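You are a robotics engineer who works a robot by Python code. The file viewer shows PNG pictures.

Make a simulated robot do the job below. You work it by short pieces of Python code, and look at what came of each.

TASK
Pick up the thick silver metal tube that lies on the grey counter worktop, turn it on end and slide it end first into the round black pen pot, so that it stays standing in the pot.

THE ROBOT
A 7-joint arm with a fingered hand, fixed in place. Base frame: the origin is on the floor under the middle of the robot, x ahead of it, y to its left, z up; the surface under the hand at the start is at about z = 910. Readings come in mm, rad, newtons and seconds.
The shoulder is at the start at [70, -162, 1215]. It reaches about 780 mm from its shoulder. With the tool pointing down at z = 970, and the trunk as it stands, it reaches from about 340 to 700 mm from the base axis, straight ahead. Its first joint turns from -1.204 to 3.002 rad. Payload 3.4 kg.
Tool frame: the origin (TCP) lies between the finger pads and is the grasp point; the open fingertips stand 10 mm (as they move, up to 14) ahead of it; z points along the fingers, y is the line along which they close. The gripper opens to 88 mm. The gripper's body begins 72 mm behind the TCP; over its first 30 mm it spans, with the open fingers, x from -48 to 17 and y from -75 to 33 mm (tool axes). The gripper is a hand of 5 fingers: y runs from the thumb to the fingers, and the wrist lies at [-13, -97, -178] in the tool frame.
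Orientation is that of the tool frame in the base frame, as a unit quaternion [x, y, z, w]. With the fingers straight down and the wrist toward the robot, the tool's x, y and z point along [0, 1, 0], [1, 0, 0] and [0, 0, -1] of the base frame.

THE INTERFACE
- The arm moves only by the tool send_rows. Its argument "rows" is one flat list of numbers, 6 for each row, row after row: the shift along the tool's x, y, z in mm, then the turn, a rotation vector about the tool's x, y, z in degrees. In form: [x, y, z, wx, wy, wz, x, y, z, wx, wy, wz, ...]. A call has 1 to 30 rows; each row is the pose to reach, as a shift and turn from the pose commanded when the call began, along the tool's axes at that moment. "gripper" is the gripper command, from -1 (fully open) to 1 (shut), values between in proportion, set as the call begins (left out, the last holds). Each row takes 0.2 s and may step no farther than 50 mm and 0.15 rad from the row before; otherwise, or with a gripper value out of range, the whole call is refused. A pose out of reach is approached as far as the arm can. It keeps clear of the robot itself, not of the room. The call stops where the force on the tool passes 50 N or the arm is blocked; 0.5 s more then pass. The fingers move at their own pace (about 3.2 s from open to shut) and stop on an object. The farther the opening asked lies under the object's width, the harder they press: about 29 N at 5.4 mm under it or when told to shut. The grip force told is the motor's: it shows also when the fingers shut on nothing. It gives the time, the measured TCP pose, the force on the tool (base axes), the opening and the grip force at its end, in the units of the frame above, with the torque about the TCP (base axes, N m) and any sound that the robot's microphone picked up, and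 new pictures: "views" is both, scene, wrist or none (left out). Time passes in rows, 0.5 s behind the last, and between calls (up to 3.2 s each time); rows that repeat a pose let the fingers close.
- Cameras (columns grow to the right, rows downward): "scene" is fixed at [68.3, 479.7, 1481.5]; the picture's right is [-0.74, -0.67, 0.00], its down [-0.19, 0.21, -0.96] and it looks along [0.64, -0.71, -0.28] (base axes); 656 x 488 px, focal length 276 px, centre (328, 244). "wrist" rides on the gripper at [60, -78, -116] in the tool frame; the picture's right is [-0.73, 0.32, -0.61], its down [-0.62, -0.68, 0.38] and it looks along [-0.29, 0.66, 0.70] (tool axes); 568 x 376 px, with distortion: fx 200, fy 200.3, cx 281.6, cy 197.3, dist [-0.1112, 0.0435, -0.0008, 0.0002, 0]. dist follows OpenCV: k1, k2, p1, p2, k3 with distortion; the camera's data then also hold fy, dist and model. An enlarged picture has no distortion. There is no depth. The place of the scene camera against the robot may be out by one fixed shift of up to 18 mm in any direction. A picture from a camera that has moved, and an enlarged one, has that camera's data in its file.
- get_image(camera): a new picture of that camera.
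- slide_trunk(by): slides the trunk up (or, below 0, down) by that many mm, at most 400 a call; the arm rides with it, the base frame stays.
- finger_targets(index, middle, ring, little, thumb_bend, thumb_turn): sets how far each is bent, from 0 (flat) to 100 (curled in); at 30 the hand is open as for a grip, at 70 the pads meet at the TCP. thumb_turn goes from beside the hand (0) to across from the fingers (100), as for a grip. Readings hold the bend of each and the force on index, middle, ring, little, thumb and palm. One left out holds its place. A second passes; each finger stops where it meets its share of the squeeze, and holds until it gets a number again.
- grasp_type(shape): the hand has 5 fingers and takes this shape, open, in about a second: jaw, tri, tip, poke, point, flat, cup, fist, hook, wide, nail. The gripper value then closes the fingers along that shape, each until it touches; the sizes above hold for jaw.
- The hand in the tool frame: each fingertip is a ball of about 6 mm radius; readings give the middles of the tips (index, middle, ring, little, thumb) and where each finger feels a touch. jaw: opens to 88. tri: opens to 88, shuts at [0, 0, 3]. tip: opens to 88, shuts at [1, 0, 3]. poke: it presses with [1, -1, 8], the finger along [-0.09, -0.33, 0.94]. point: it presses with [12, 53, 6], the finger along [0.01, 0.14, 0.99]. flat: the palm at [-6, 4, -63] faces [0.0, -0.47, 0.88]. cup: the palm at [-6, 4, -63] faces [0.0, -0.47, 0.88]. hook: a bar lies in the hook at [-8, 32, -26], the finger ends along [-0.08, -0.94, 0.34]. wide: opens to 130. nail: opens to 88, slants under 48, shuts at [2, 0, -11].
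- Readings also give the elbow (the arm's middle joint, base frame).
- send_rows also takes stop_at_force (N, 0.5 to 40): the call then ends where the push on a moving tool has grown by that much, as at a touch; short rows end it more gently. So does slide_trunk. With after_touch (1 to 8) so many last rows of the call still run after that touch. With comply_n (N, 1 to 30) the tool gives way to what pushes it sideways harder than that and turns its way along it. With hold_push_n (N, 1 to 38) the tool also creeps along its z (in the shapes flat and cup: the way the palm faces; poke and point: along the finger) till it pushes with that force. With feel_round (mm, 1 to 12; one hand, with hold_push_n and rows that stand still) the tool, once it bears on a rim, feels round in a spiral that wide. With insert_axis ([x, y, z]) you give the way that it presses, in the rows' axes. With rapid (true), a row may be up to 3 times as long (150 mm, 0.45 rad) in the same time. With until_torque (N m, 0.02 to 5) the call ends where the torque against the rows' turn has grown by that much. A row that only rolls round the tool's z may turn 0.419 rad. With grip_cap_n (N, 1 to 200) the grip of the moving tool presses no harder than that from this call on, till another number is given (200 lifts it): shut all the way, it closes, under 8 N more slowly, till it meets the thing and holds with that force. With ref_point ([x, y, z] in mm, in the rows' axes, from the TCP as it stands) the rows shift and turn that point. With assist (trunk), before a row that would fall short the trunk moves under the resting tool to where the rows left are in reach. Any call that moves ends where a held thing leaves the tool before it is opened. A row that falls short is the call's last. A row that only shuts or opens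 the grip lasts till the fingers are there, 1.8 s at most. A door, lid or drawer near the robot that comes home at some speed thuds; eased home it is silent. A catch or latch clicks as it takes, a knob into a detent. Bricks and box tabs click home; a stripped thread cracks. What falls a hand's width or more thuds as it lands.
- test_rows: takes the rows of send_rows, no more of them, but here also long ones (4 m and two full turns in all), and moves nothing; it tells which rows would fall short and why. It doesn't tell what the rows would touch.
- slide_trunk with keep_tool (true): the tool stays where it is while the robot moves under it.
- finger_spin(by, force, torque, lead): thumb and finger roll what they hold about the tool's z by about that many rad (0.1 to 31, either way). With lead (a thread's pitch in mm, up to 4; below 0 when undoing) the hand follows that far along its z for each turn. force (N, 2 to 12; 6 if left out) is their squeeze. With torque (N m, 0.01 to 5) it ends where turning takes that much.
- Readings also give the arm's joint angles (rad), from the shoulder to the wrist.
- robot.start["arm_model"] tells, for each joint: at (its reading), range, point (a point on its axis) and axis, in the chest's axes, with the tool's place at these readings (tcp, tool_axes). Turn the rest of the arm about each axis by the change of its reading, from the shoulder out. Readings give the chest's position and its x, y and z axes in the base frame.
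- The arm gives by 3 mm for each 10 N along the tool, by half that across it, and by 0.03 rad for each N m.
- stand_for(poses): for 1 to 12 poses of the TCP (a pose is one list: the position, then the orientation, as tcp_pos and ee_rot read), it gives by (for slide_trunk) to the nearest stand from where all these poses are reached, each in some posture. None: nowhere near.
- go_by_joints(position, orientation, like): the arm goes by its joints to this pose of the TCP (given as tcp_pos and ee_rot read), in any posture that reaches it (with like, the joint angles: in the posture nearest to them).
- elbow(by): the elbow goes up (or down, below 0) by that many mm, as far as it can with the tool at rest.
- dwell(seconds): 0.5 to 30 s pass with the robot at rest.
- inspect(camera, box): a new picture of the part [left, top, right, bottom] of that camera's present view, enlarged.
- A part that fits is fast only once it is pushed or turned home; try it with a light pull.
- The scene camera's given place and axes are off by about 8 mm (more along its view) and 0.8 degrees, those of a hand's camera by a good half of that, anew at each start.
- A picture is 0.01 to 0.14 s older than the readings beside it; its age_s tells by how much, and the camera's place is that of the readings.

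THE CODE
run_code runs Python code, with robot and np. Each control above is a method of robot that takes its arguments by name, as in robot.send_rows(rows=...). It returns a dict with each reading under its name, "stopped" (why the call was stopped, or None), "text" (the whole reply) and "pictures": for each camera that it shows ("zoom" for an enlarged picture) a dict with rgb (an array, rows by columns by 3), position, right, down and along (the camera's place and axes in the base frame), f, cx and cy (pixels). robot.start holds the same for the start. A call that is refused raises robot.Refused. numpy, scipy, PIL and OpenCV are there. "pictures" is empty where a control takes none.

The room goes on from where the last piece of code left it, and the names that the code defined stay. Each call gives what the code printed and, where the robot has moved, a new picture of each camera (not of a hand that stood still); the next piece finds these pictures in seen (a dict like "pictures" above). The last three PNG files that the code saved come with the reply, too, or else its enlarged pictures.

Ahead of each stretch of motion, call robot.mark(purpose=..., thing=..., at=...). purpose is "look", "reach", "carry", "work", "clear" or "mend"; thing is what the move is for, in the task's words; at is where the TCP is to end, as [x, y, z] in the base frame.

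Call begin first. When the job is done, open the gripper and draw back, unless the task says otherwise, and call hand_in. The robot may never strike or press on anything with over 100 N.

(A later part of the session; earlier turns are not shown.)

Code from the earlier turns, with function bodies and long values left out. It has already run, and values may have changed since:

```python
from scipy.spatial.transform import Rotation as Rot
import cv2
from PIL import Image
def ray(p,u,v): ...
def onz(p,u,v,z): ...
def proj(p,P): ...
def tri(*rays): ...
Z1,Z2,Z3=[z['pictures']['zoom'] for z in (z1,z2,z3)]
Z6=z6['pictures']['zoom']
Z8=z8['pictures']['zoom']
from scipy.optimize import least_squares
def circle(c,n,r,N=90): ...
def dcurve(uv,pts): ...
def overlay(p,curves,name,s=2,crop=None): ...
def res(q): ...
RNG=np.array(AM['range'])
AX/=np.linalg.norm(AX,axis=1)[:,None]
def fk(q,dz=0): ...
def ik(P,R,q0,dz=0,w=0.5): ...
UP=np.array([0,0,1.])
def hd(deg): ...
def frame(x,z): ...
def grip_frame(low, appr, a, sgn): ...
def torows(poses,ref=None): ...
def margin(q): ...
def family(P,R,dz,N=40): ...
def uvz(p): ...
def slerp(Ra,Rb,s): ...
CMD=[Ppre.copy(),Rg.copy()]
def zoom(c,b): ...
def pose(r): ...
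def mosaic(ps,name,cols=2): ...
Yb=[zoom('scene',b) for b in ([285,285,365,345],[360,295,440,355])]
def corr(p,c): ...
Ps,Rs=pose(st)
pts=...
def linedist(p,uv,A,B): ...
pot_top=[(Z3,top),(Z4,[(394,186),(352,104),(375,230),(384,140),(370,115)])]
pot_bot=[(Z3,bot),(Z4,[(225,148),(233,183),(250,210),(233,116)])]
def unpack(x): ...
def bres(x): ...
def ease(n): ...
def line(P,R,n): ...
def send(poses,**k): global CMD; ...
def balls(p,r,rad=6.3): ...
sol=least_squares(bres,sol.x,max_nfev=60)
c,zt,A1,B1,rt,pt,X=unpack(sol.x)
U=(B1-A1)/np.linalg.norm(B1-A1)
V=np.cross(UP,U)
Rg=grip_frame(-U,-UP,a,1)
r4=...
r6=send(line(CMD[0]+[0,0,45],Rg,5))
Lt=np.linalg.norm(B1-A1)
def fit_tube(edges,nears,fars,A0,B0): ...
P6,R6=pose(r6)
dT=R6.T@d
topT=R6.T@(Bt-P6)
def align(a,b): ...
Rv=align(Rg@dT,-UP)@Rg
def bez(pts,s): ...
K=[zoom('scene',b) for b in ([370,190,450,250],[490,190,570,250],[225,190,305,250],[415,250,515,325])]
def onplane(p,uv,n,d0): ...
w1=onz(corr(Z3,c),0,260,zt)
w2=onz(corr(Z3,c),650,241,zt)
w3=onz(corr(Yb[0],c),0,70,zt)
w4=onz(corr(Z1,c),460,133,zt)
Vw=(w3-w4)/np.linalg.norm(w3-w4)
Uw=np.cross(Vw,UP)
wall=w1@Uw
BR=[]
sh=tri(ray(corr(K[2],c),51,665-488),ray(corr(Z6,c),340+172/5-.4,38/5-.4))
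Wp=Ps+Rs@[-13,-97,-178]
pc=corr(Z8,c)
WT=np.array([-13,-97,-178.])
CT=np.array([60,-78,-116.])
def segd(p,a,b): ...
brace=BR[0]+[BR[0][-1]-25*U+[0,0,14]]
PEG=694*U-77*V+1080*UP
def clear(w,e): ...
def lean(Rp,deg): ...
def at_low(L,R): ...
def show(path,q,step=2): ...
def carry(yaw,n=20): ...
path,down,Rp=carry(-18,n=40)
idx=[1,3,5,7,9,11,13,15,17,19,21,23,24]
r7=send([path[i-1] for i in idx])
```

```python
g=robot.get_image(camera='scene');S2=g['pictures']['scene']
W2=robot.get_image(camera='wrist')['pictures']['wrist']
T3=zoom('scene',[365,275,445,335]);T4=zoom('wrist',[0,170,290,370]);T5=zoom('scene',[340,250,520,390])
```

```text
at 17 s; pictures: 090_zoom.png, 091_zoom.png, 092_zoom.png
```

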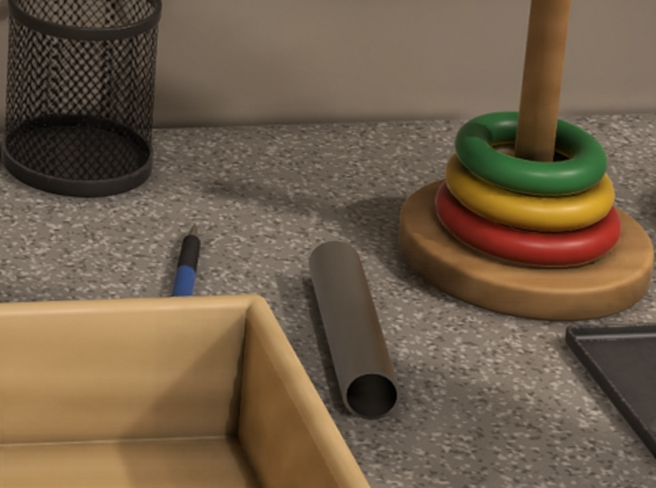

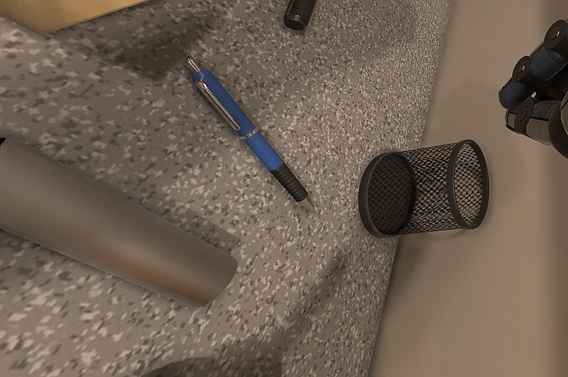

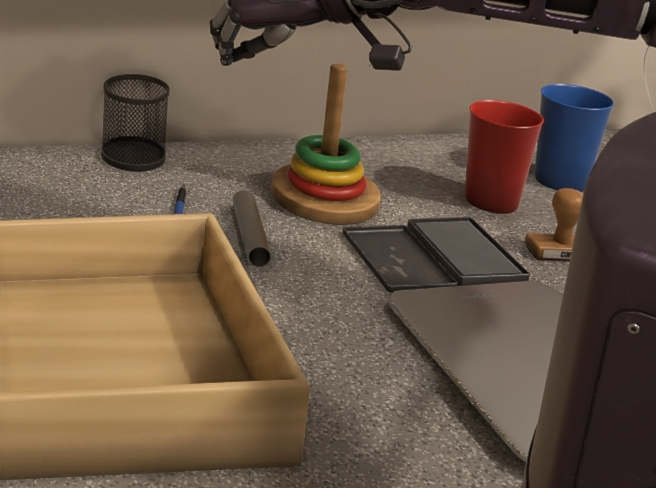

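```python
M1=zoom('scene',[378,285,438,330]);M2=zoom('scene',[400,260,480,320]);M3=zoom('wrist',[170,235,280,310]);M4=zoom('wrist',[0,190,200,375])
def save(p,n,s=2): Image.fromarray(cv2.resize(p['rgb'].astype(np.uint8),None,fx=s,fy=s,interpolation=cv2.INTER_CUBIC)).save(n)
mosaic([M1,M2],'a.png');mosaic([M3,M4],'b.png');save(W2,'c.png')
```

```text
a.png 656 488
b.png 568 377
at 17 s; pictures: a.png, b.png, c.png
```

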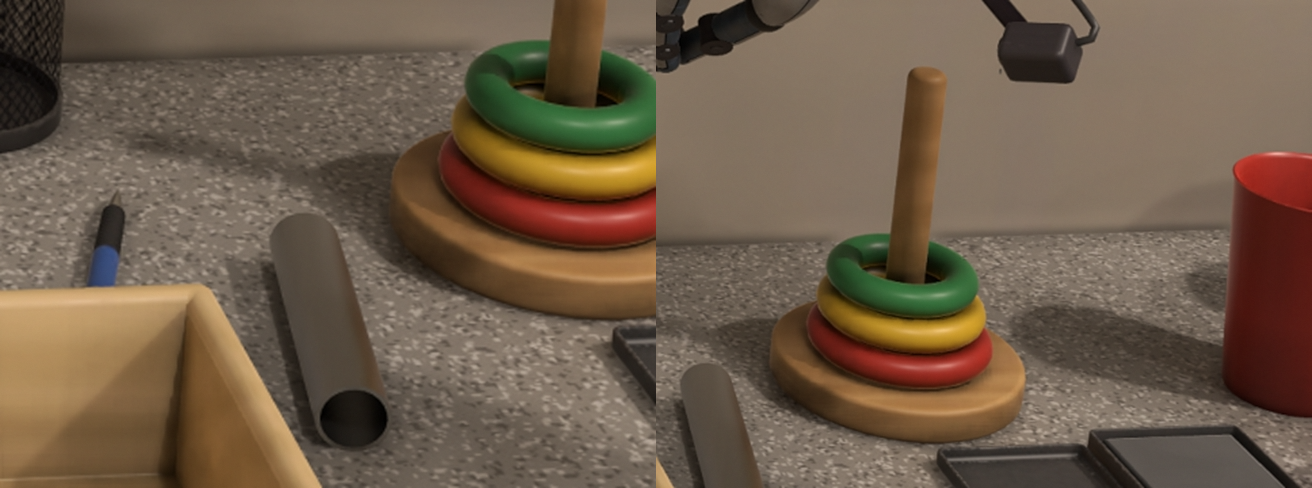

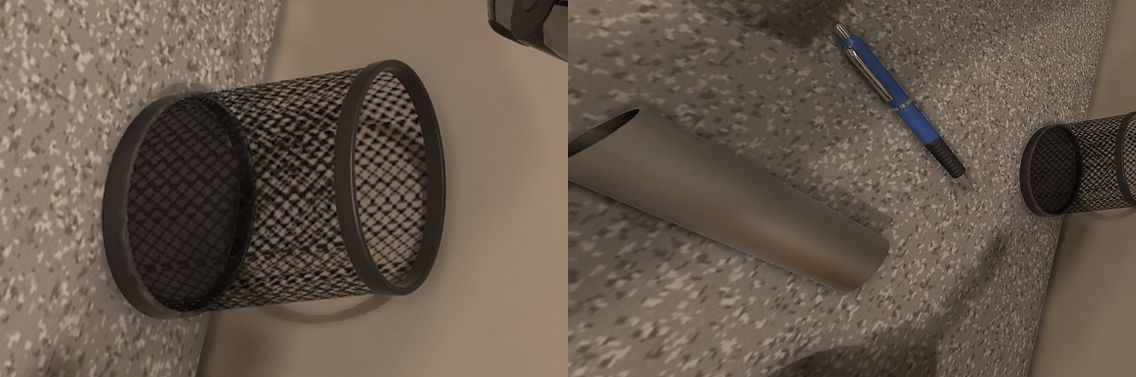

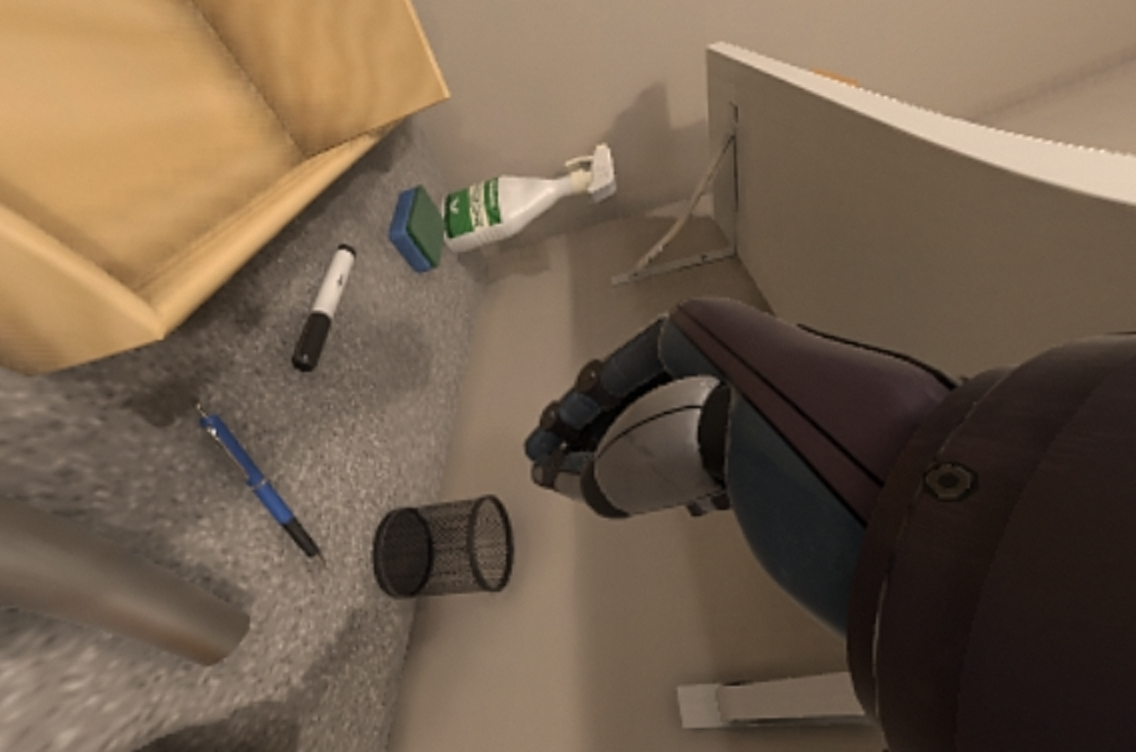

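```python
pot_top.append((M3,[(388,59),(420,82),(440,140),(445,195),(435,255),(405,294)]))
pot_bot.append((M3,[(103,200),(112,155),(135,113),(108,260),(128,300),(150,316)]))
pts['pen']+=[(T4,(302,198),2),(M1,(113,208),4)]
def bres2(x): return np.r_[bres(x),(x[12]-910.3)/.5]
sol=least_squares(bres2,sol.x,max_nfev=60)
c,zt,A1,B1,rt,pt,X=unpack(sol.x);Lt=np.linalg.norm(B1-A1)
print('cost',sol.cost,'cams',c,'\nzt',zt,'r',rt,'L',Lt,'pot',pt)
nr=[(M1,[(317,417),(389,418),(352,388),(353,449),(327,397),(378,396),(327,439),(378,440)])]
fr=[(M1,[(270,243),(279,221),(302,213),(325,219)]),(M4,[(889-568,243),(878-568,268),(850-568,291)])]
ed=[(M4,[(645-568,110),(760-568,170),(880-568,232),(570-568,181),(700-568,237),(835-568,291)])]
def f(x):
    B=np.r_[x[:2],zt+rt];A=B-Lt*hd(x[2]);r=[]
    for p,l in ed: r.append([(linedist(corr(p,c),uv,A,B)-rt)/1. for uv in l])
    for L,C in ((nr,A),(fr,B)):
        for p,l in L: r.append(dcurve(proj(corr(p,c),circle(C,B-A,rt)),l)/3)
    return np.concatenate(r)
B0=onz(corr(M1,c),303,241,zt+rt);A0=onz(corr(M1,c),353,418,zt+rt);print(A0,B0,np.linalg.norm(A0-B0))
s=least_squares(f,[B0[0],B0[1],-55]);B2=np.r_[s.x[:2],zt+rt];U2=hd(s.x[2]);A2=B2-Lt*U2;print(s.cost,s.x,'A',A2,uvz(A2),'B',B2,uvz(B2))
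print('pen',uvz(onz(corr(T4,c),189,59,915)),uvz(onz(corr(T4,c),317,213,915)),'marker',uvz(onz(corr(W2,c),152,182,918)))
print('tray corner',uvz(onz(corr(M1,c),203,284,983)))
def f(q): return dcurve(proj(corr(M2,c),circle([q[0],q[1],zt],UP,q[2])),[(770-656,358),(800-656,402),(860-656,432),(930-656,442),(990-656,432),(1022-656,400)])
s=least_squares(f,[440,-550,65]);print('stacker',uvz(np.r_[s.x[:2],zt]),s.x[2],s.fun)
STK=np.r_[s.x[:2],zt];print('peg',uvz(onplane(M2,(928-656,70),U,STK@U)))
print('inkpad',[uvz(onz(corr(M2,c),u-656,v,918)) for u,v in ((938,449),(1090,445))])
```

```text
cost 21.109812699315412 cams [ 6.727 -7.813  7.512 -0.573 -0.309  0.278  0.238  1.615  0.656 -0.155
  0.131  0.051] 
zt 910.1677373014821 r 12.097672925784599 L 115.44913594167896 pot [ 665.054 -491.496 1006.188   40.784]
[ 432.993 -370.159  922.265] [ 499.341 -464.961  922.265] 115.71200716554371
4.4319420522965 [ 498.939 -465.293  -54.979] A [ 432.685 -370.748  922.265] [568.  42. 922.] B [ 498.939 -465.293  922.265] [682.  22. 922.]
pen [605. 124. 915.] [739.  76. 915.] marker [643. 195. 918.]
tray corner [554. 102. 983.]
stacker [702. -82. 910.] 59.75690868273641 [0.162 1.175 1.554 0.69  1.32  0.373]
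peg [ 702.  -81. 1077.]
inkpad [array([624., -70., 918.]), array([ 623., -142.,  918.])]
at 17 s; pictures: none, as the robot has not moved
```

```python
PEG=702*U-81*V+1077*UP
V2=np.cross(UP,U2)
a=-9
Rg=grip_frame(-U2,-UP,a,1)
Pg=B2-26*U2-Rg@np.array([0,-1.5,2.3])
print(Pg,uvz(Pg),[round((Pg+Rg@t)[2],1) for t in np.array(r4['fingertips'])])
Ppre=Pg+[0,0,24]
P=CMD[0];cp=[P,P+[0,0,-50],Ppre+[0,0,50]-10*U2,Ppre]
path=[(bez(cp,s),slerp(CMD[1],Rg,s)) for s in ease(15)]
print(np.degrees(Rot.from_matrix(Rg@CMD[1].T).magnitude()))
show(path+[(Pg,Rg)],r7['joint angles'])
print(robot.test_rows(rows=torows(path+[(Pg,Rg)]))['text'])
for h in (-45,-55,-65):
    Rq=grip_frame(-UP,hd(h),3,1)
    print(h,robot.test_rows(rows=torows(path+[(Pg,Rg),(Pg+[0,0,80],slerp(Rg,Rq,.5)),(np.array([pt[0],pt[1],1120]),Rq),(np.array([pt[0],pt[1],1025]),Rq)]))['text'].split('\n')[0])
```

```text
[ 485.04  -442.845  924.537] [656.  28. 925.] [np.float64(919.3), np.float64(923.2), np.float64(973.8), np.float64(980.5), np.float64(922.1)]
28.675970959204992
2 [ 1.14  1.64 -1.09  1.93 -1.73  0.56  2.78] 0.0 tcp [ 634.   65. 1114.] low [ 621.   70. 1013.] tilt 9 wr [ 537.  -62. 1239.] clr [128.  71. 174.]
4 [ 1.13  1.62 -1.1   1.89 -1.68  0.58  2.74] 0.0 tcp [ 635.   62. 1094.] low [617.  64. 993.] tilt 12 wr [ 545.  -61. 1228.] clr [127.  75. 160.]
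6 [ 1.1   1.59 -1.13  1.83 -1.59  0.6   2.65] 0.0 tcp [ 638.   55. 1062.] low [612.  53. 964.] tilt 16 wr [ 559.  -63. 1208.] clr [130.  84. 137.]
8 [ 1.06  1.56 -1.17  1.73 -1.48  0.63  2.54] 0.0 tcp [ 643.   45. 1026.] low [608.  38. 930.] tilt 21 wr [ 577.  -66. 1183.] clr [137. 101. 107.]
10 [ 1.03  1.5  -1.19  1.62 -1.38  0.67  2.43] 0.0 tcp [648.  35. 991.] low [606.  24. 899.] tilt 26 wr [ 597.  -68. 1158.] clr [148. 121.  76.]
12 [ 1.01  1.45 -1.21  1.51 -1.32  0.72  2.36] 0.0 tcp [653.  30. 965.] low [605.  15. 876.] tilt 31 wr [ 613.  -68. 1139.] clr [155. 135.  51.]
14 [ 1.01  1.41 -1.21  1.44 -1.29  0.76  2.33] 0.0 tcp [656.  28. 950.] low [604.  12. 864.] tilt 33 wr [ 623.  -65. 1128.] clr [158. 142.  37.]
16 [ 0.96  1.38 -1.23  1.4  -1.26  0.71  2.28] 0.0 tcp [656.  28. 925.] low [604.  11. 839.] tilt 34 wr [ 624.  -65. 1102.] clr [177. 161.  25.]
every row is in reach
fingertips at the last pose, as now bent (base frame): [[484.0, -436.0, 921.0], [491.0, -448.0, 923.0], [487.0, -457.0, 978.0], [490.0, -464.0, 984.0], [483.0, -445.0, 923.0]]
-45 every row is in reach
-55 every row is in reach
-65 would fall short: row 19 (row 19: joint 1, 2 at its end (1 is at the shoulder); short by 60.0 mm and 0.0 rad; another posture of the arm reaches the last pose; with assist the robot looks for a place from which the rows are in reach)
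at 17 s; pictures: scene, wrist
```

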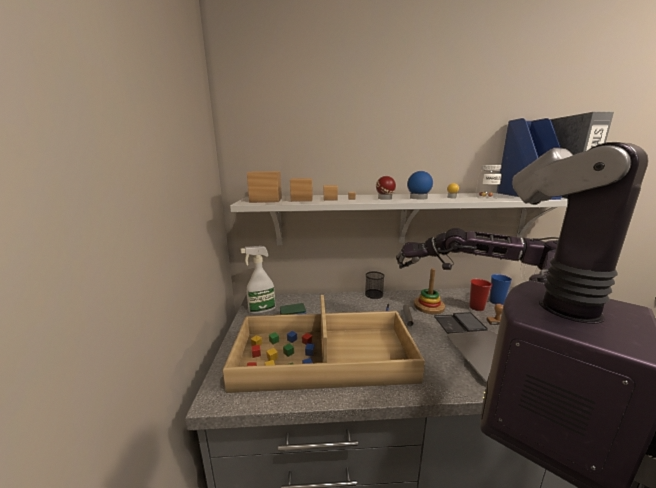

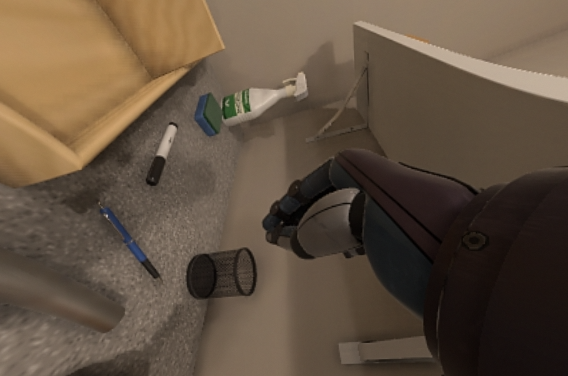

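```python
robot.mark(purpose='mend',thing='thick silver metal tube',at=[float(x) for x in Pg])
r8=send(path,gripper=-0.2,grip_cap_n=12)
print(CMD[0])
N1=zoom('scene',[380,255,480,330]);N2=zoom('wrist',[140,130,380,330])
for p,n in ((N1,'a.png'),(N2,'b.png')):
    pc=corr(p,c);overlay(pc,[circle(A2,U2,rt),circle(B2,U2,rt)]+balls(pc,r8),n)
```

```text
None t: 20.5
tcp_pos: [483.9, -443.2, 946.9]
ee_rot: [0.459, 0.885, -0.036, 0.07]
contact_force: [-0.1, 0.5, -1.0]
ft_torque: [-0.01, 0.01, 0.01]
finger_gap: 52.2
gripper_force: 0.0
shape: tri
bend: [46.0, 46.0, 95.0, 96.0, 46.0, 99.0]
finger forces: [0.1, 0.0, 0.0, 0.1, 0.0, 0.0]
fingertips: [[6.8, 31.9, 2.8], [-8.1, 32.0, 3.8], [-20.6, -6.3, -46.4], [-30.8, -5.5, -52.4], [-0.2, -33.4, 3.4]]
joint angles: [0.979, 1.405, -1.182, 1.445, -1.309, 0.764, 2.335]
elbow: [137.7, -464.0, 1181.7]
joints allow a turn about the tool's z of: [0.175, -0.873]
trunk travel left (down, up): [-703.0, 237.0]
chest position: [0.1, -3.4, 1217.3]
chest axes: [[1.0, 0.0, -0.0004], [0.0, 1.0, 0.0026], [0.0004, -0.0026, 1.0]]
[ 485.04  -442.845  948.537]
at 20 s; pictures: scene, wrist, a.png, b.png
```

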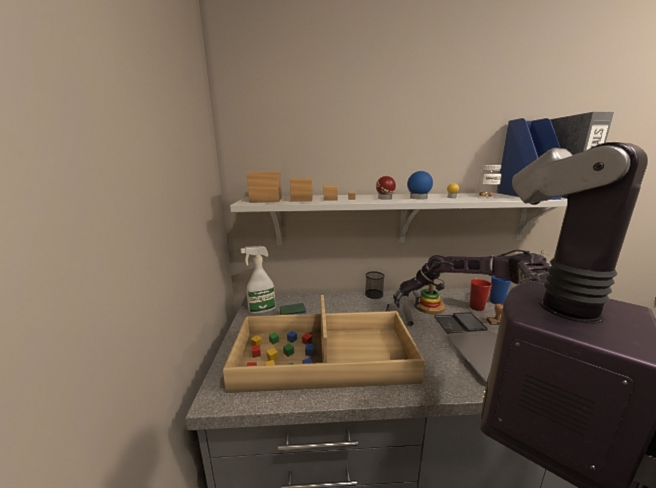

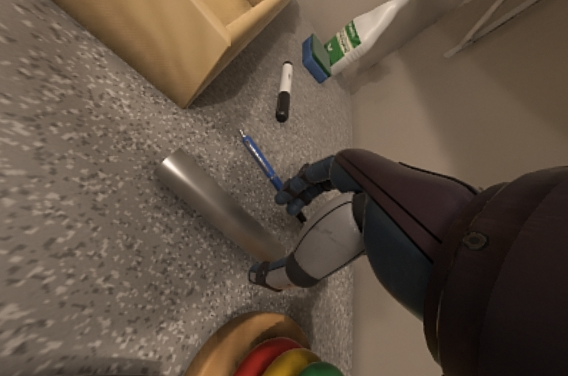

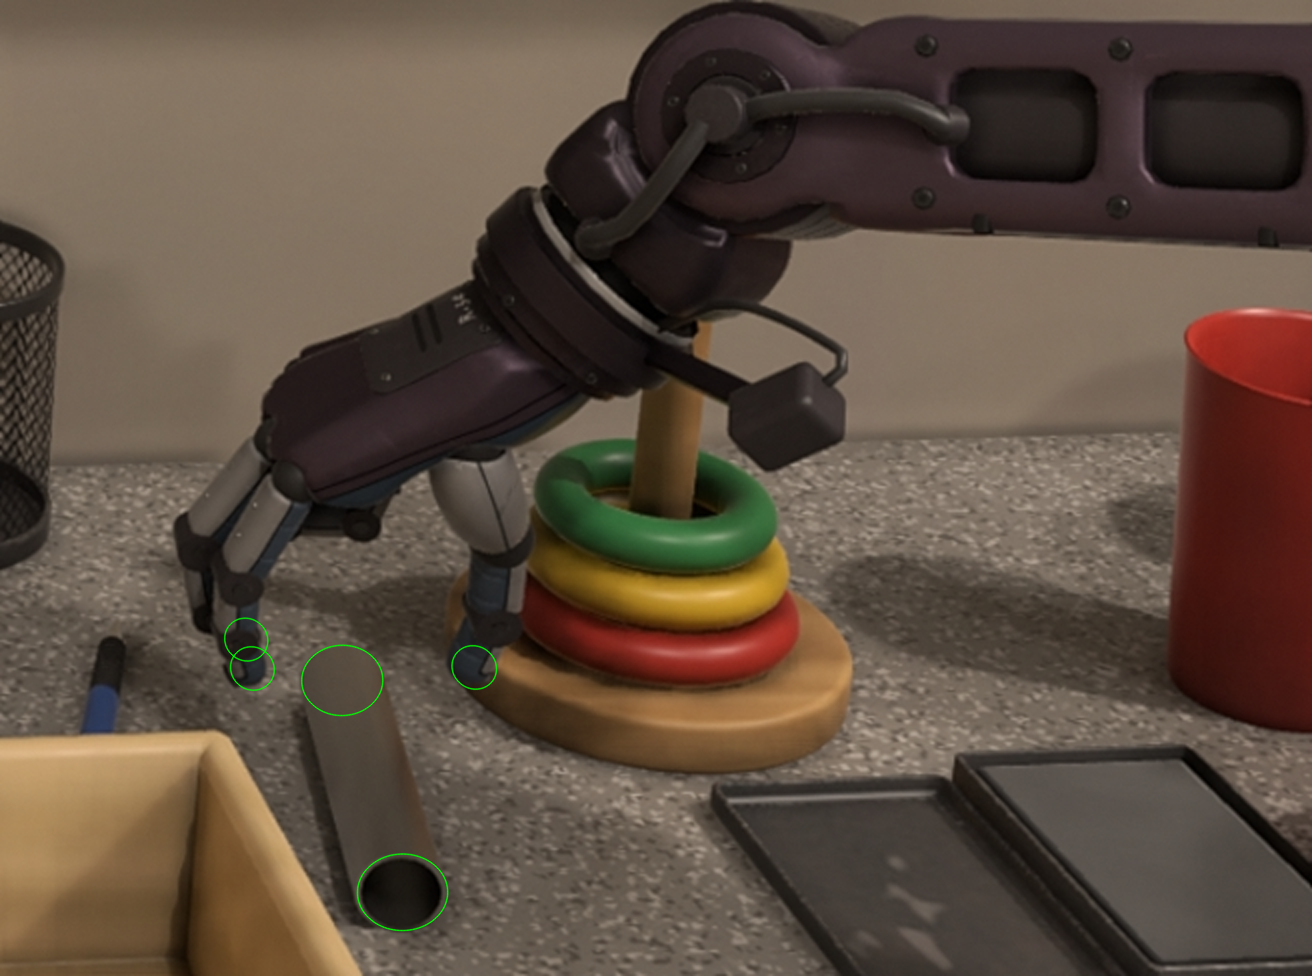

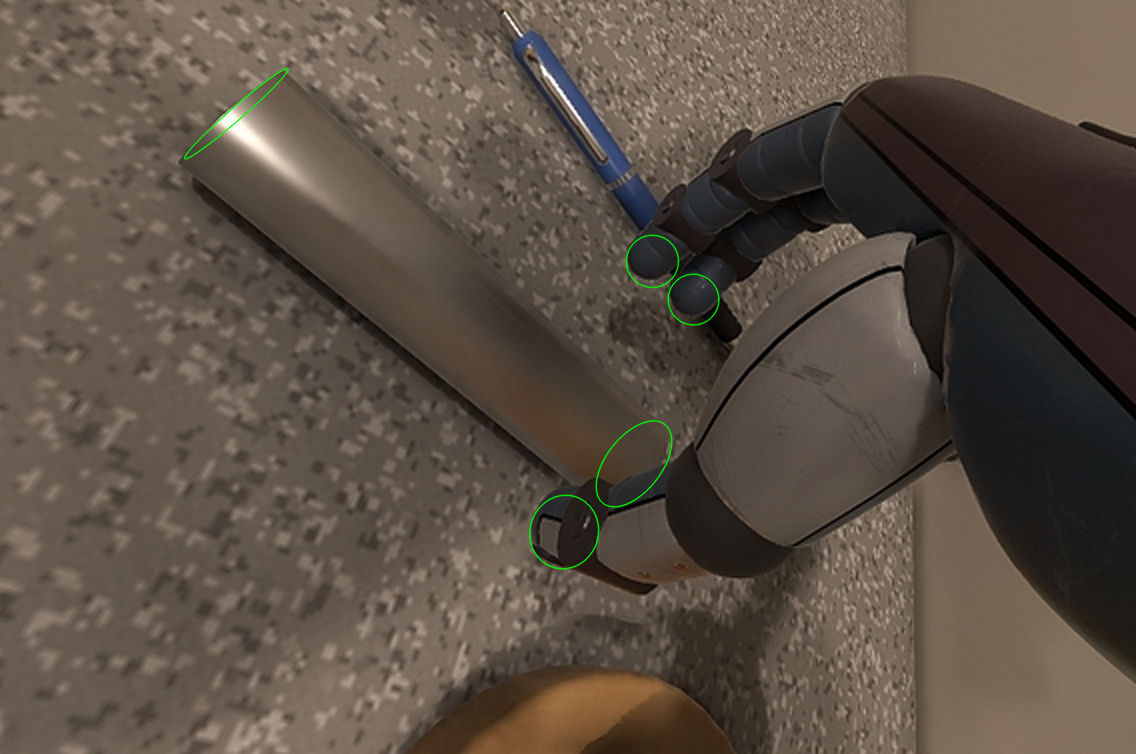

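```python
r9=send(line(Pg+[0.4,0,0.6],Rg,4),stop_at_force=4)
if not r9['stopped'] and max(r9['finger forces'])<1.5:
    r10=send([(CMD[0],Rg)]*8,gripper=1,grip_cap_n=12)
N3=zoom('scene',[375,275,445,330]);N4=zoom('wrist',[120,110,360,290])
```

```text
None t: 21.9
tcp_pos: [485.9, -443.2, 924.7]
ee_rot: [0.459, 0.885, -0.037, 0.071]
contact_force: [-0.4, 0.2, -0.5]
ft_torque: [-0.01, 0.02, 0.01]
finger_gap: 52.2
gripper_force: 0.0
shape: tri
bend: [46.0, 46.0, 95.0, 96.0, 46.0, 99.0]
finger forces: [0.1, 0.1, 0.0, 0.0, 0.0, 0.1]
fingertips: [[6.8, 31.9, 2.8], [-8.1, 32.0, 3.8], [-20.6, -6.3, -46.4], [-30.8, -5.5, -52.4], [-0.2, -33.4, 3.4]]
joint angles: [0.935, 1.377, -1.196, 1.41, -1.29, 0.71, 2.293]
elbow: [144.0, -457.7, 1174.0]
joints allow a turn about the tool's z of: [0.349, -0.873]
trunk travel left (down, up): [-703.0, 237.0]
chest position: [0.1, -3.5, 1217.3]
chest axes: [[1.0, 0.0, -0.0004], [0.0, 1.0, 0.0026], [0.0004, -0.0026, 1.0]]
None t: 25.1
tcp_pos: [485.6, -443.5, 924.6]
ee_rot: [0.459, 0.885, -0.037, 0.071]
contact_force: [-0.4, -0.7, -0.5]
mean force: [-0.07, -0.12, 0.17]
ft_torque: [0.02, 0.03, 0.02]
finger_gap: 17.5
gripper_force: 12.9
shape: tri
bend: [64.0, 63.0, 100.0, 100.0, 58.0, 100.0]
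finger forces: [5.2, 6.6, 0.0, 0.1, 12.0, 0.1]
fingertips: [[7.1, 12.8, 3.1], [-7.3, 13.1, 4.6], [-21.0, -4.3, -55.2], [-31.5, -4.8, -59.0], [1.0, -19.6, 1.8]]
touch: [[7.7, 9.9, 1.8], [-5.7, 8.6, 4.4], -, -, [0.8, -15.2, 2.5]]
joint angles: [0.934, 1.379, -1.196, 1.41, -1.288, 0.71, 2.292]
elbow: [144.0, -457.7, 1174.0]
joints allow a turn about the tool's z of: [0.349, -0.873]
trunk travel left (down, up): [-703.0, 237.0]
chest position: [-0.0, -3.5, 1217.3]
chest axes: [[1.0, 0.0, -0.0003], [0.0, 1.0, 0.0026], [0.0003, -0.0026, 1.0]]
at 25 s; pictures: scene, wrist, 108_zoom.png, 109_zoom.png
```

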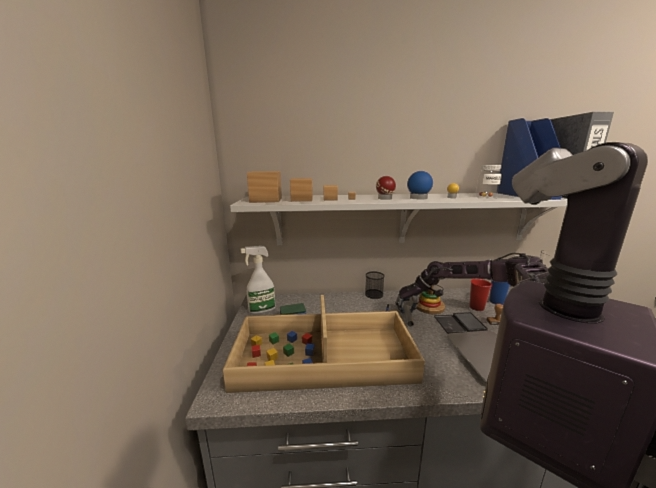

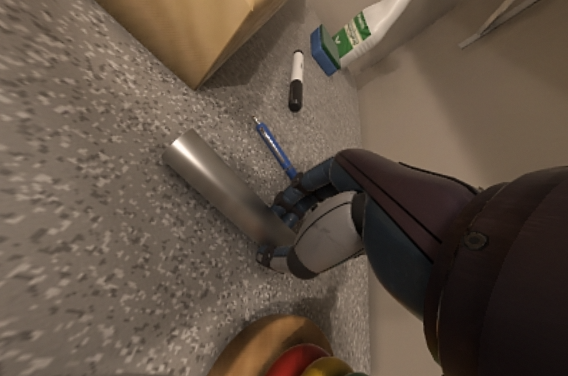

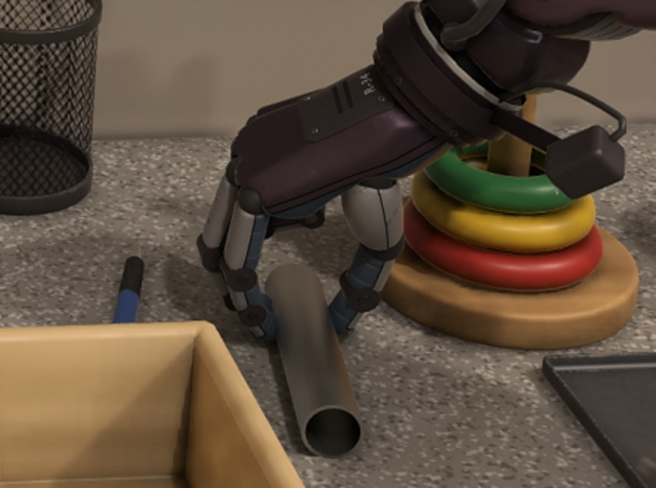

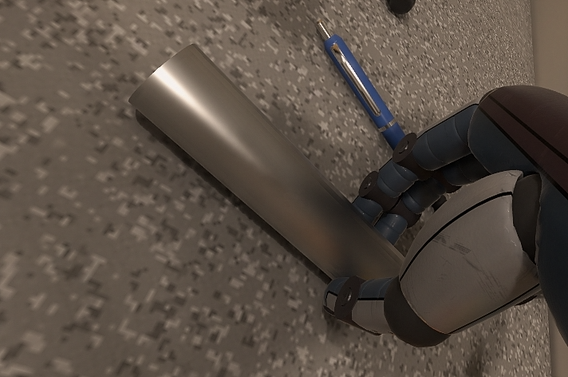

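```python
P10,R10=pose(r10)
dT=R10.T@(-U2);topT=R10.T@(B2-P10);print(dT,topT);topT[1]=-3.0
robot.mark(purpose='carry',thing='thick silver metal tube',at=[float(pt[0]),float(pt[1]),1022.0])
L0=CMD[0]+Rg@(topT+Lt*dT)
def pitch(deg): return Rot.from_rotvec(np.cross(U2,UP)*np.radians(deg)).as_matrix()@Rg
path=[at_low(L0+s*(np.array([0,0,14])+12*U*s),pitch(28*s)) for s in ease(8)]
show(path,r10['joint angles'])
r11=send(path)
N5=zoom('scene',[375,270,445,330]);N6=zoom('wrist',[120,110,360,290])
```

```text
[ 0.987  0.003 -0.16 ] [-24.799  -1.649   6.374]
2 [ 0.94  1.41 -1.2   1.49 -1.39  0.66  2.37] 0.0 tcp [656.  28. 934.] low [568.  42. 925.] tilt 86 wr [ 611.  -62. 1110.] clr [178. 157.  41.]
4 [ 0.95  1.48 -1.21  1.66 -1.7   0.57  2.61] 0.0 tcp [656.  29. 954.] low [570.  42. 930.] tilt 76 wr [ 583.  -56. 1123.] clr [182. 154.  72.]
6 [ 0.93  1.52 -1.21  1.8  -2.08  0.54  2.89] 0.0 tcp [657.  30. 973.] low [576.  42. 935.] tilt 67 wr [ 556.  -51. 1130.] clr [188. 156. 100.]
8 [ 0.68  1.54 -0.96  1.85 -2.25  0.55  3.  ] 0.0 tcp [657.  30. 981.] low [579.  42. 937.] tilt 62 wr [ 545.  -48. 1131.] clr [193. 160. 111.]
None t: 27.2
tcp_pos: [487.6, -440.5, 981.5]
ee_rot: [0.439, 0.841, -0.146, 0.282]
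contact_force: [0.4, -0.1, -0.7]
ft_torque: [-0.02, -0.01, 0.0]
finger_gap: 16.7
gripper_force: 12.2
shape: tri
bend: [63.0, 64.0, 100.0, 100.0, 59.0, 100.0]
finger forces: [5.7, 6.2, 0.0, 0.0, 11.9, 0.1]
fingertips: [[8.3, 12.5, 3.0], [-7.3, 13.1, 4.6], [-21.0, -4.3, -55.2], [-31.3, -4.1, -59.4], [3.2, -19.1, 3.7]]
touch: [[8.2, 9.6, 2.4], [-5.9, 9.1, 3.9], -, -, [2.7, -14.8, 3.3]]
joint angles: [0.927, 1.543, -1.204, 1.864, -2.271, 0.552, 3.032]
elbow: [104.6, -470.2, 1203.1]
joints allow a turn about the tool's z of: [0.0, -1.222]
trunk travel left (down, up): [-703.0, 237.0]
chest position: [0.5, -3.8, 1215.6]
chest axes: [[1.0, 0.0, -0.0002], [0.0, 1.0, 0.0027], [0.0002, -0.0027, 1.0]]
at 27 s; pictures: scene, wrist, 112_zoom.png, 113_zoom.png
```

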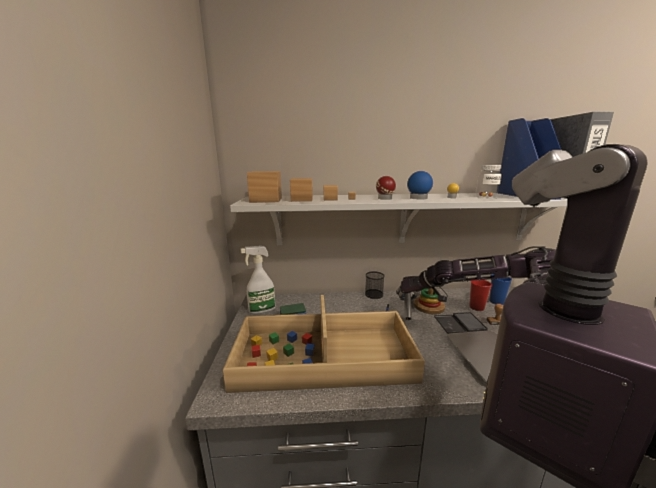

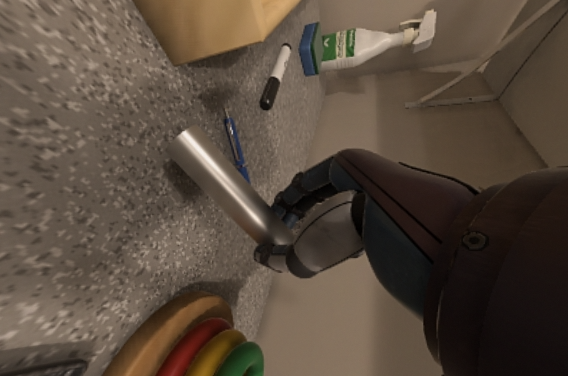

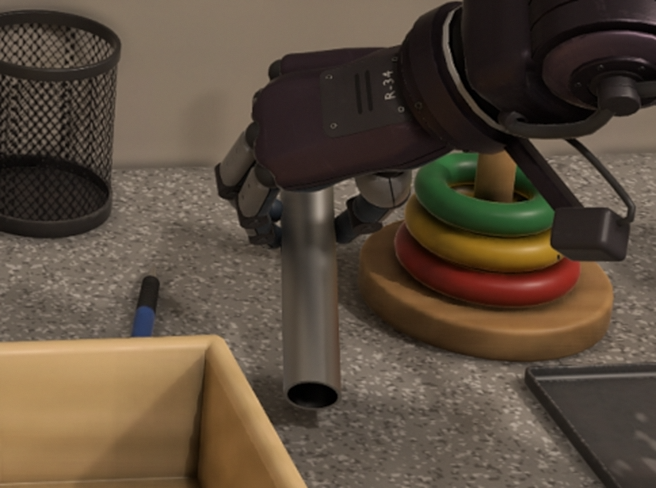

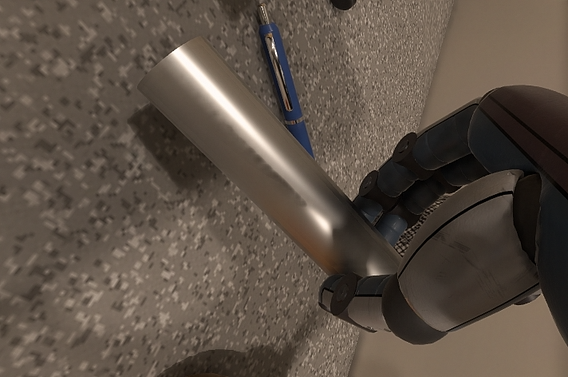

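```python
P11,R11=pose(r11)
A0=P11+R11@(topT+Lt*dT);B0=P11+R11@topT
At,Bt,cost=fit_tube([(N6,[(203,37),(280,122),(353,203),(138,89),(235,183),(325,270)]),(N5,[(281,215),(284,380),(336,250),(340,380)])],[(N5,[(285,393),(340,396),(312,381),(312,409)]),(N6,[(138,88),(165,57),(201,36)])],[],A0,B0)
d=(At-Bt)/Lt;dT=R11.T@d;topT=R11.T@(Bt-P11)
print(At,Bt,cost,'tool dir',dT,'top in tool',topT)
for t in np.array(r11['fingertips'])[[0,1,4]]:
    w=t-topT;s=w@dT;print(round(s,1),w-s*dT,np.linalg.norm(w-s*dT))
Rc=CMD[1];Rv=align(Rc@dT,-UP)@Rc
print('z heading',np.degrees(np.arctan2(Rv[1,2],Rv[0,2])),'z',Rv[:,2],'y',Rv[:,1])
for yaw in (5,15,25,35):
    Rp=Rot.from_euler('z',yaw,degrees=True).as_matrix()@Rv
    Pover,_=at_low([pt[0],pt[1],pt[2]+18],Rp)
    P=CMD[0];cp=[P,P+[0,0,70]+25*U+15*V,Pover+[0,0,15]-90*U-25*V,Pover]
    path=[(bez(cp,s),slerp(Rc,Rp,s)) for s in np.arange(1,11)/10]+[(Pover-[0,0,45],Rp),(Pover-[0,0,92],Rp)]
    print(yaw,robot.test_rows(rows=torows(path))['text'].split('\n')[0]);show(path,r11['joint angles'])
```

```text
[ 444.799 -375.032  934.337] [ 496.303 -462.262  989.715] 2.232087078666413 tool dir [ 0.987  0.066 -0.144] top in tool [-23.179  -5.301   7.174]
32.9 [-0.96  15.646  0.543] 15.684858632860049
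17.3 [-1.161 17.269 -0.096] 17.308166465811002
25.6 [  1.059 -15.481   0.208] 15.518663345522041
z heading -56.66015921826388 z [ 0.544 -0.827  0.144] y [ 0.839  0.54  -0.066]
5 every row is in reach
2 [ 0.24  1.47 -0.38  1.91 -2.49  0.68  3.  ] 0.0 tcp [ 675.   44. 1023.] low [609.  56. 961.] tilt 49 wr [ 534.  -31. 1150.] clr [182. 147. 132.]
4 [ 0.36  1.35 -0.38  1.9  -2.67  0.77  2.89] 0.0 tcp [ 698.   63. 1063.] low [647.  71. 988.] tilt 37 wr [ 535.   -9. 1161.] clr [173. 137. 143.]
6 [ 0.5   1.22 -0.42  1.82 -2.86  0.76  2.75] 0.0 tcp [ 728.   85. 1095.] low [ 694.   89. 1010.] tilt 25 wr [ 549.   14. 1160.] clr [164. 132. 140.]
8 [ 0.48  0.73  0.04  1.63 -2.86  0.7   1.96] 0.0 tcp [ 766.  107. 1114.] low [ 750.  107. 1024.] tilt 12 wr [ 579.   35. 1144.] clr [163. 139. 124.]
10 [ 0.62  0.66 -0.02  1.3  -2.86  0.33  1.71] 0.0 tcp [ 815.  125. 1115.] low [ 818.  121. 1024.] tilt 0 wr [ 626.   51. 1109.] clr [169. 170.  97.]
12 [ 0.54  0.57 -0.01  1.1  -2.86  0.06  1.64] 0.0 tcp [ 815.  125. 1023.] low [818. 121. 932.] tilt 0 wr [ 626.   51. 1017.] clr [225. 262.  94.]
15 every row is in reach
2 [ 0.21  1.5  -0.39  1.9  -2.47  0.61  3.  ] 0.0 tcp [ 674.   43. 1023.] low [609.  55. 961.] tilt 49 wr [ 536.  -37. 1149.] clr [183. 148. 128.]
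4 [ 0.31  1.41 -0.37  1.89 -2.63  0.64  2.89] 0.0 tcp [ 697.   63. 1063.] low [646.  69. 988.] tilt 37 wr [ 540.  -22. 1159.] clr [172. 137. 133.]
6 [ 0.44  1.28 -0.4   1.79 -2.77  0.58  2.73] 0.0 tcp [ 727.   85. 1095.] low [ 693.   87. 1010.] tilt 25 wr [ 557.   -6. 1158.] clr [162. 132. 124.]
8 [ 0.53  1.12 -0.38  1.6  -2.86  0.42  2.47] 0.0 tcp [ 766.  106. 1114.] low [ 750.  105. 1024.] tilt 12 wr [ 590.    8. 1142.] clr [157. 139. 100.]
10 [ 0.68  0.96 -0.45  1.25 -2.86  0.09  2.18] 0.0 tcp [ 814.  124. 1115.] low [ 818.  121. 1024.] tilt 0 wr [ 641.   18. 1109.] clr [155. 170.  62.]
12 [ 0.58  0.8  -0.36  1.04 -2.86 -0.13  2.01] 0.0 tcp [ 814.  124. 1023.] low [818. 121. 932.] tilt 0 wr [ 641.   18. 1017.] clr [210. 257.  59.]
25 every row is in reach
2 [ 0.18  1.53 -0.39  1.89 -2.46  0.53  3.  ] 0.0 tcp [ 674.   43. 1023.] low [609.  53. 961.] tilt 49 wr [ 539.  -44. 1147.] clr [183. 148. 123.]
4 [ 0.25  1.46 -0.36  1.86 -2.6   0.5   2.89] 0.0 tcp [ 697.   62. 1063.] low [646.  67. 988.] tilt 37 wr [ 546.  -35. 1156.] clr [171. 137. 123.]
6 [ 0.4   1.35 -0.42  1.76 -2.67  0.4   2.68] 0.0 tcp [ 727.   84. 1095.] low [ 693.   85. 1010.] tilt 25 wr [ 567.  -25. 1155.] clr [158. 131. 108.]
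8 [ 0.61  1.24 -0.58  1.54 -2.71  0.17  2.47] 0.0 tcp [ 765.  106. 1114.] low [ 750.  104. 1024.] tilt 12 wr [ 605.  -16. 1140.] clr [151. 139.  75.]
10 [ 0.87  1.1  -0.83  1.13 -2.85 -0.2   2.41] 0.0 tcp [ 814.  123. 1115.] low [ 818.  121. 1024.] tilt 0 wr [ 661.  -11. 1109.] clr [141. 165.  29.]
12 [ 0.72  0.93 -0.71  0.9  -2.85 -0.4   2.25] 0.0 tcp [ 814.  123. 1023.] low [818. 121. 932.] tilt 0 wr [ 661.  -11. 1017.] clr [193. 239.  23.]
35 every row is in reach
2 [ 0.23  1.56 -0.47  1.88 -2.44  0.45  3.  ] 0.0 tcp [ 674.   43. 1023.] low [608.  52. 961.] tilt 49 wr [ 542.  -50. 1146.] clr [183. 148. 119.]
4 [ 0.28  1.52 -0.44  1.83 -2.56  0.35  2.9 ] 0.0 tcp [ 697.   62. 1063.] low [645.  65. 988.] tilt 37 wr [ 553.  -48. 1154.] clr [170. 137. 113.]
6 [ 0.49  1.42 -0.57  1.7  -2.51  0.19  2.59] 0.0 tcp [ 727.   84. 1095.] low [ 692.   83. 1010.] tilt 25 wr [ 579.  -44. 1152.] clr [156. 131.  91.]
8 [ 0.95  1.34 -1.06  1.44 -2.62 -0.11  2.53] 0.0 tcp [ 765.  105. 1114.] low [ 750.  102. 1024.] tilt 12 wr [ 623.  -39. 1139.] clr [144. 137.  50.]
10 [ 1.1   1.12 -1.19  0.94 -2.84 -0.53  2.55] 0.0 tcp [ 813.  123. 1115.] low [ 818.  121. 1024.] tilt 0 wr [ 687.  -36. 1109.] clr [122. 153.  -1.]
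12 [ 0.95  0.94 -1.13  0.62 -2.77 -0.75  2.4 ] 0.0 tcp [ 813.  123. 1023.] low [818. 121. 932.] tilt 0 wr [ 687.  -36. 1017.] clr [175. 218. -11.]
at 27 s; pictures: scene, wrist
```

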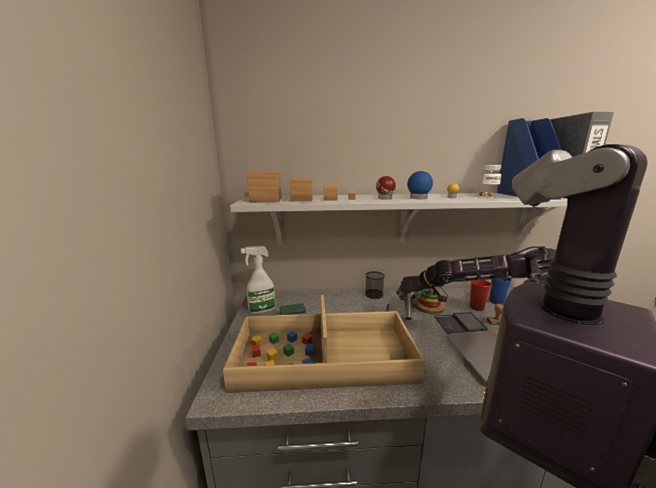

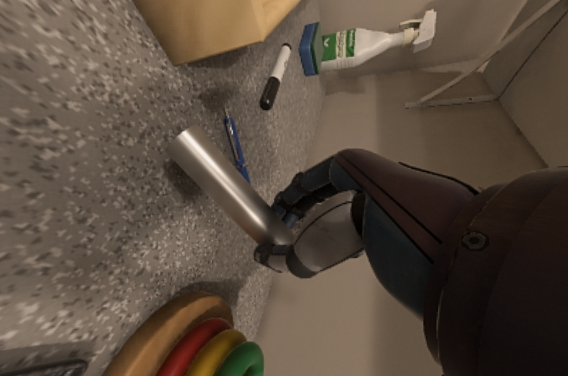

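```python
def ik2(P,R,q0,ez):
    def f(q):
        p,r,pts=fk(q)
        return np.r_[p-P,200*Rot.from_matrix(r@R.T).as_rotvec(),0.5*(q-q0),0.004*(pts[3][2]-ez)]
    s=least_squares(f,np.clip(q0,RNG[:,0]+1e-3,RNG[:,1]-1e-3),bounds=(RNG[:,0],RNG[:,1]),max_nfev=100)
    return s.x,np.linalg.norm(s.fun[:6])
def show2(path,q,step=1):
    q=np.array(q)
    for i,(P,R) in enumerate(path):
        w=P+R@WT;q,e=ik2(P,R,q,1215+0.45*(w[2]-1215)+15);el=fk(q)[2][3]
        if i%step==step-1: print(i+1,q.round(2),round(e,1),'low',uvz(P+R@(topT+Lt*dT)),'tilt',round(np.degrees(np.arccos(min(1,-(R@dT)[2])))),'wr',uvz(w),'el',uvz(el),'cam',uvz(P+R@CT),clear(w,el)[[0,2]])
def Rz(d): return Rot.from_euler('z',d,degrees=True).as_matrix()
Lc=CMD[0]+Rc@(topT+Lt*dT)
def carry2(yaw,frac,n=14):
    Lo=np.array([pt[0],pt[1],pt[2]+20])
    cp=[Lc,Lc+70*U+10*V+[0,0,40],Lo-110*U-35*V+[0,0,10],Lo]
    def f(s): return at_low(bez(cp,s),Rz(yaw*np.sin(min(1,s/.6)*np.pi/2))@slerp(Rc,Rv,frac*s**1.5))
    return f,[at_low(Lo-[0,0,88*s],Rz(yaw)@slerp(Rc,Rv,frac+(1-frac)*s)) for s in (.25,.5,.75,1)]
for yaw,frac in ((18,1),(22,1),(20,.85)):
    f,down=carry2(yaw,frac);path=[f(s) for s in np.arange(1,15)/14]
    print(yaw,frac,robot.test_rows(rows=torows(path+down))['text'].split('\n')[0]);show2(path+down,r11['joint angles'],2)
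```

```text
18 1 every row is in reach
2 [ 0.99  1.49 -1.18  1.72 -2.    0.52  2.63] 0.0 low [610.  52. 952.] tilt 58 wr [ 574.  -45. 1148.] el [ 414. -247. 1196.] cam [ 560.  -25. 1054.] [162.  93.]
4 [ 1.06  1.44 -1.18  1.64 -1.87  0.5   2.36] 0.0 low [639.  59. 972.] tilt 52 wr [ 592.  -39. 1164.] el [ 422. -237. 1193.] cam [ 586.  -22. 1068.] [139.  88.]
6 [ 1.14  1.41 -1.21  1.58 -1.84  0.45  2.2 ] 0.0 low [669.  69. 990.] tilt 44 wr [ 603.  -34. 1175.] el [ 427. -228. 1193.] cam [ 609.  -16. 1079.] [123.  89.]
8 [ 1.2   1.38 -1.26  1.55 -1.96  0.35  2.19] 0.0 low [ 700.   80. 1007.] tilt 35 wr [ 609.  -26. 1178.] el [ 432. -220. 1193.] cam [ 630.   -8. 1085.] [117.  90.]
10 [ 1.16  1.34 -1.21  1.51 -2.32  0.25  2.39] 0.0 low [ 735.   92. 1019.] tilt 24 wr [ 614.  -16. 1170.] el [ 437. -209. 1186.] cam [ 651.    4. 1082.] [121.  86.]
12 [ 0.92  1.24 -0.93  1.42 -2.79  0.17  2.6 ] 0.0 low [ 774.  106. 1026.] tilt 13 wr [ 625.   -4. 1148.] el [ 441. -191. 1155.] cam [ 679.   17. 1070.] [133.  72.]
14 [ 0.74  1.02 -0.57  1.23 -2.86  0.01  2.27] 0.0 low [ 818.  121. 1026.] tilt 0 wr [ 646.    9. 1111.] el [ 439. -152. 1102.] cam [ 717.   31. 1047.] [150.  53.]
16 [ 0.65  0.94 -0.49  1.14 -2.84 -0.08  2.15] 0.0 low [818. 121. 982.] tilt 0 wr [ 646.    9. 1067.] el [ 431. -141. 1077.] cam [ 717.   31. 1003.] [177.  48.]
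18 [ 0.63  0.88 -0.52  1.02 -2.71 -0.2   1.99] 0.0 low [818. 121. 938.] tilt 0 wr [ 646.    9. 1023.] el [ 426. -128. 1062.] cam [717.  31. 959.] [202.  48.]
22 1 every row is in reach
2 [ 0.99  1.48 -1.18  1.71 -1.94  0.51  2.56] 0.0 low [610.  52. 952.] tilt 58 wr [ 577.  -45. 1148.] el [ 415. -247. 1196.] cam [ 562.  -26. 1054.] [161.  91.]
4 [ 1.07  1.44 -1.18  1.61 -1.75  0.49  2.22] 0.0 low [639.  59. 972.] tilt 52 wr [ 597.  -41. 1164.] el [ 422. -235. 1193.] cam [ 590.  -24. 1068.] [137.  84.]
6 [ 1.14  1.41 -1.2   1.55 -1.65  0.44  1.98] 0.0 low [669.  69. 990.] tilt 44 wr [ 610.  -38. 1175.] el [ 428. -226. 1192.] cam [ 614.  -20. 1079.] [121.  84.]
8 [ 1.2   1.38 -1.25  1.51 -1.67  0.34  1.87] 0.0 low [ 700.   80. 1007.] tilt 35 wr [ 617.  -33. 1178.] el [ 432. -219. 1193.] cam [ 636.  -12. 1085.] [114.  83.]
10 [ 1.22  1.35 -1.29  1.47 -1.9   0.19  1.97] 0.0 low [ 735.   92. 1019.] tilt 24 wr [ 622.  -24. 1170.] el [ 437. -210. 1190.] cam [ 658.   -2. 1082.] [117.  77.]
12 [ 0.98  1.26 -1.01  1.38 -2.25  0.07  2.09] 0.0 low [ 774.  106. 1026.] tilt 13 wr [ 633.  -14. 1148.] el [ 442. -193. 1162.] cam [ 686.   10. 1070.] [128.  61.]
14 [ 0.9   1.12 -0.9   1.18 -2.3  -0.15  1.89] 0.0 low [ 818.  121. 1026.] tilt 0 wr [ 655.   -2. 1111.] el [ 447. -161. 1133.] cam [ 723.   24. 1047.] [145.  40.]
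16 [ 0.89  1.08 -1.    1.1  -2.16 -0.28  1.77] 0.0 low [818. 121. 982.] tilt 0 wr [ 655.   -2. 1067.] el [ 446. -152. 1121.] cam [ 723.   24. 1003.] [170.  34.]
18 [ 0.91  1.02 -1.16  0.97 -2.08 -0.42  1.75] 0.0 low [818. 121. 938.] tilt 0 wr [ 655.   -2. 1023.] el [ 447. -137. 1111.] cam [723.  24. 959.] [195.  34.]
20 0.85 every row is in reach
2 [ 0.99  1.48 -1.18  1.71 -1.95  0.52  2.58] 0.0 low [610.  52. 952.] tilt 59 wr [ 577.  -45. 1149.] el [ 415. -246. 1195.] cam [ 562.  -26. 1054.] [161.  90.]
4 [ 1.07  1.43 -1.18  1.6  -1.75  0.52  2.25] 0.0 low [639.  59. 972.] tilt 53 wr [ 599.  -41. 1165.] el [ 423. -234. 1192.] cam [ 590.  -23. 1070.] [135.  83.]
6 [ 1.16  1.39 -1.21  1.52 -1.66  0.49  2.02] 0.0 low [669.  69. 990.] tilt 47 wr [ 615.  -35. 1178.] el [ 431. -222. 1192.] cam [ 616.  -18. 1082.] [115.  83.]
8 [ 1.24  1.35 -1.27  1.46 -1.65  0.41  1.9 ] 0.0 low [ 700.   80. 1007.] tilt 39 wr [ 625.  -28. 1185.] el [ 437. -211. 1193.] cam [ 638.  -10. 1090.] [104.  84.]
10 [ 1.31  1.31 -1.35  1.4  -1.75  0.28  1.9 ] 0.0 low [ 735.   92. 1019.] tilt 30 wr [ 633.  -19. 1182.] el [ 443. -199. 1194.] cam [ 661.    2. 1090.] [101.  82.]
12 [ 1.31  1.25 -1.39  1.31 -1.91  0.12  1.94] 0.0 low [ 774.  106. 1026.] tilt 20 wr [ 646.   -7. 1167.] el [ 450. -181. 1189.] cam [ 689.   14. 1082.] [106.  71.]
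14 [ 1.27  1.14 -1.38  1.12 -2.   -0.09  1.89] 0.0 low [ 818.  121. 1026.] tilt 9 wr [ 666.    5. 1138.] el [ 459. -152. 1174.] cam [ 724.   28. 1063.] [117.  53.]
16 [ 1.09  1.11 -1.31  1.1  -1.8  -0.26  1.6 ] 0.0 low [818. 121. 982.] tilt 5 wr [ 658.    4. 1081.] el [ 455. -148. 1147.] cam [ 722.   28. 1011.] [160.  37.]
18 [ 1.02  1.04 -1.4   1.   -1.77 -0.48  1.55] 0.0 low [818. 121. 938.] tilt 0 wr [ 650.    3. 1023.] el [ 453. -135. 1126.] cam [720.  28. 959.] [199.  41.]
at 27 s; pictures: scene, wrist
```

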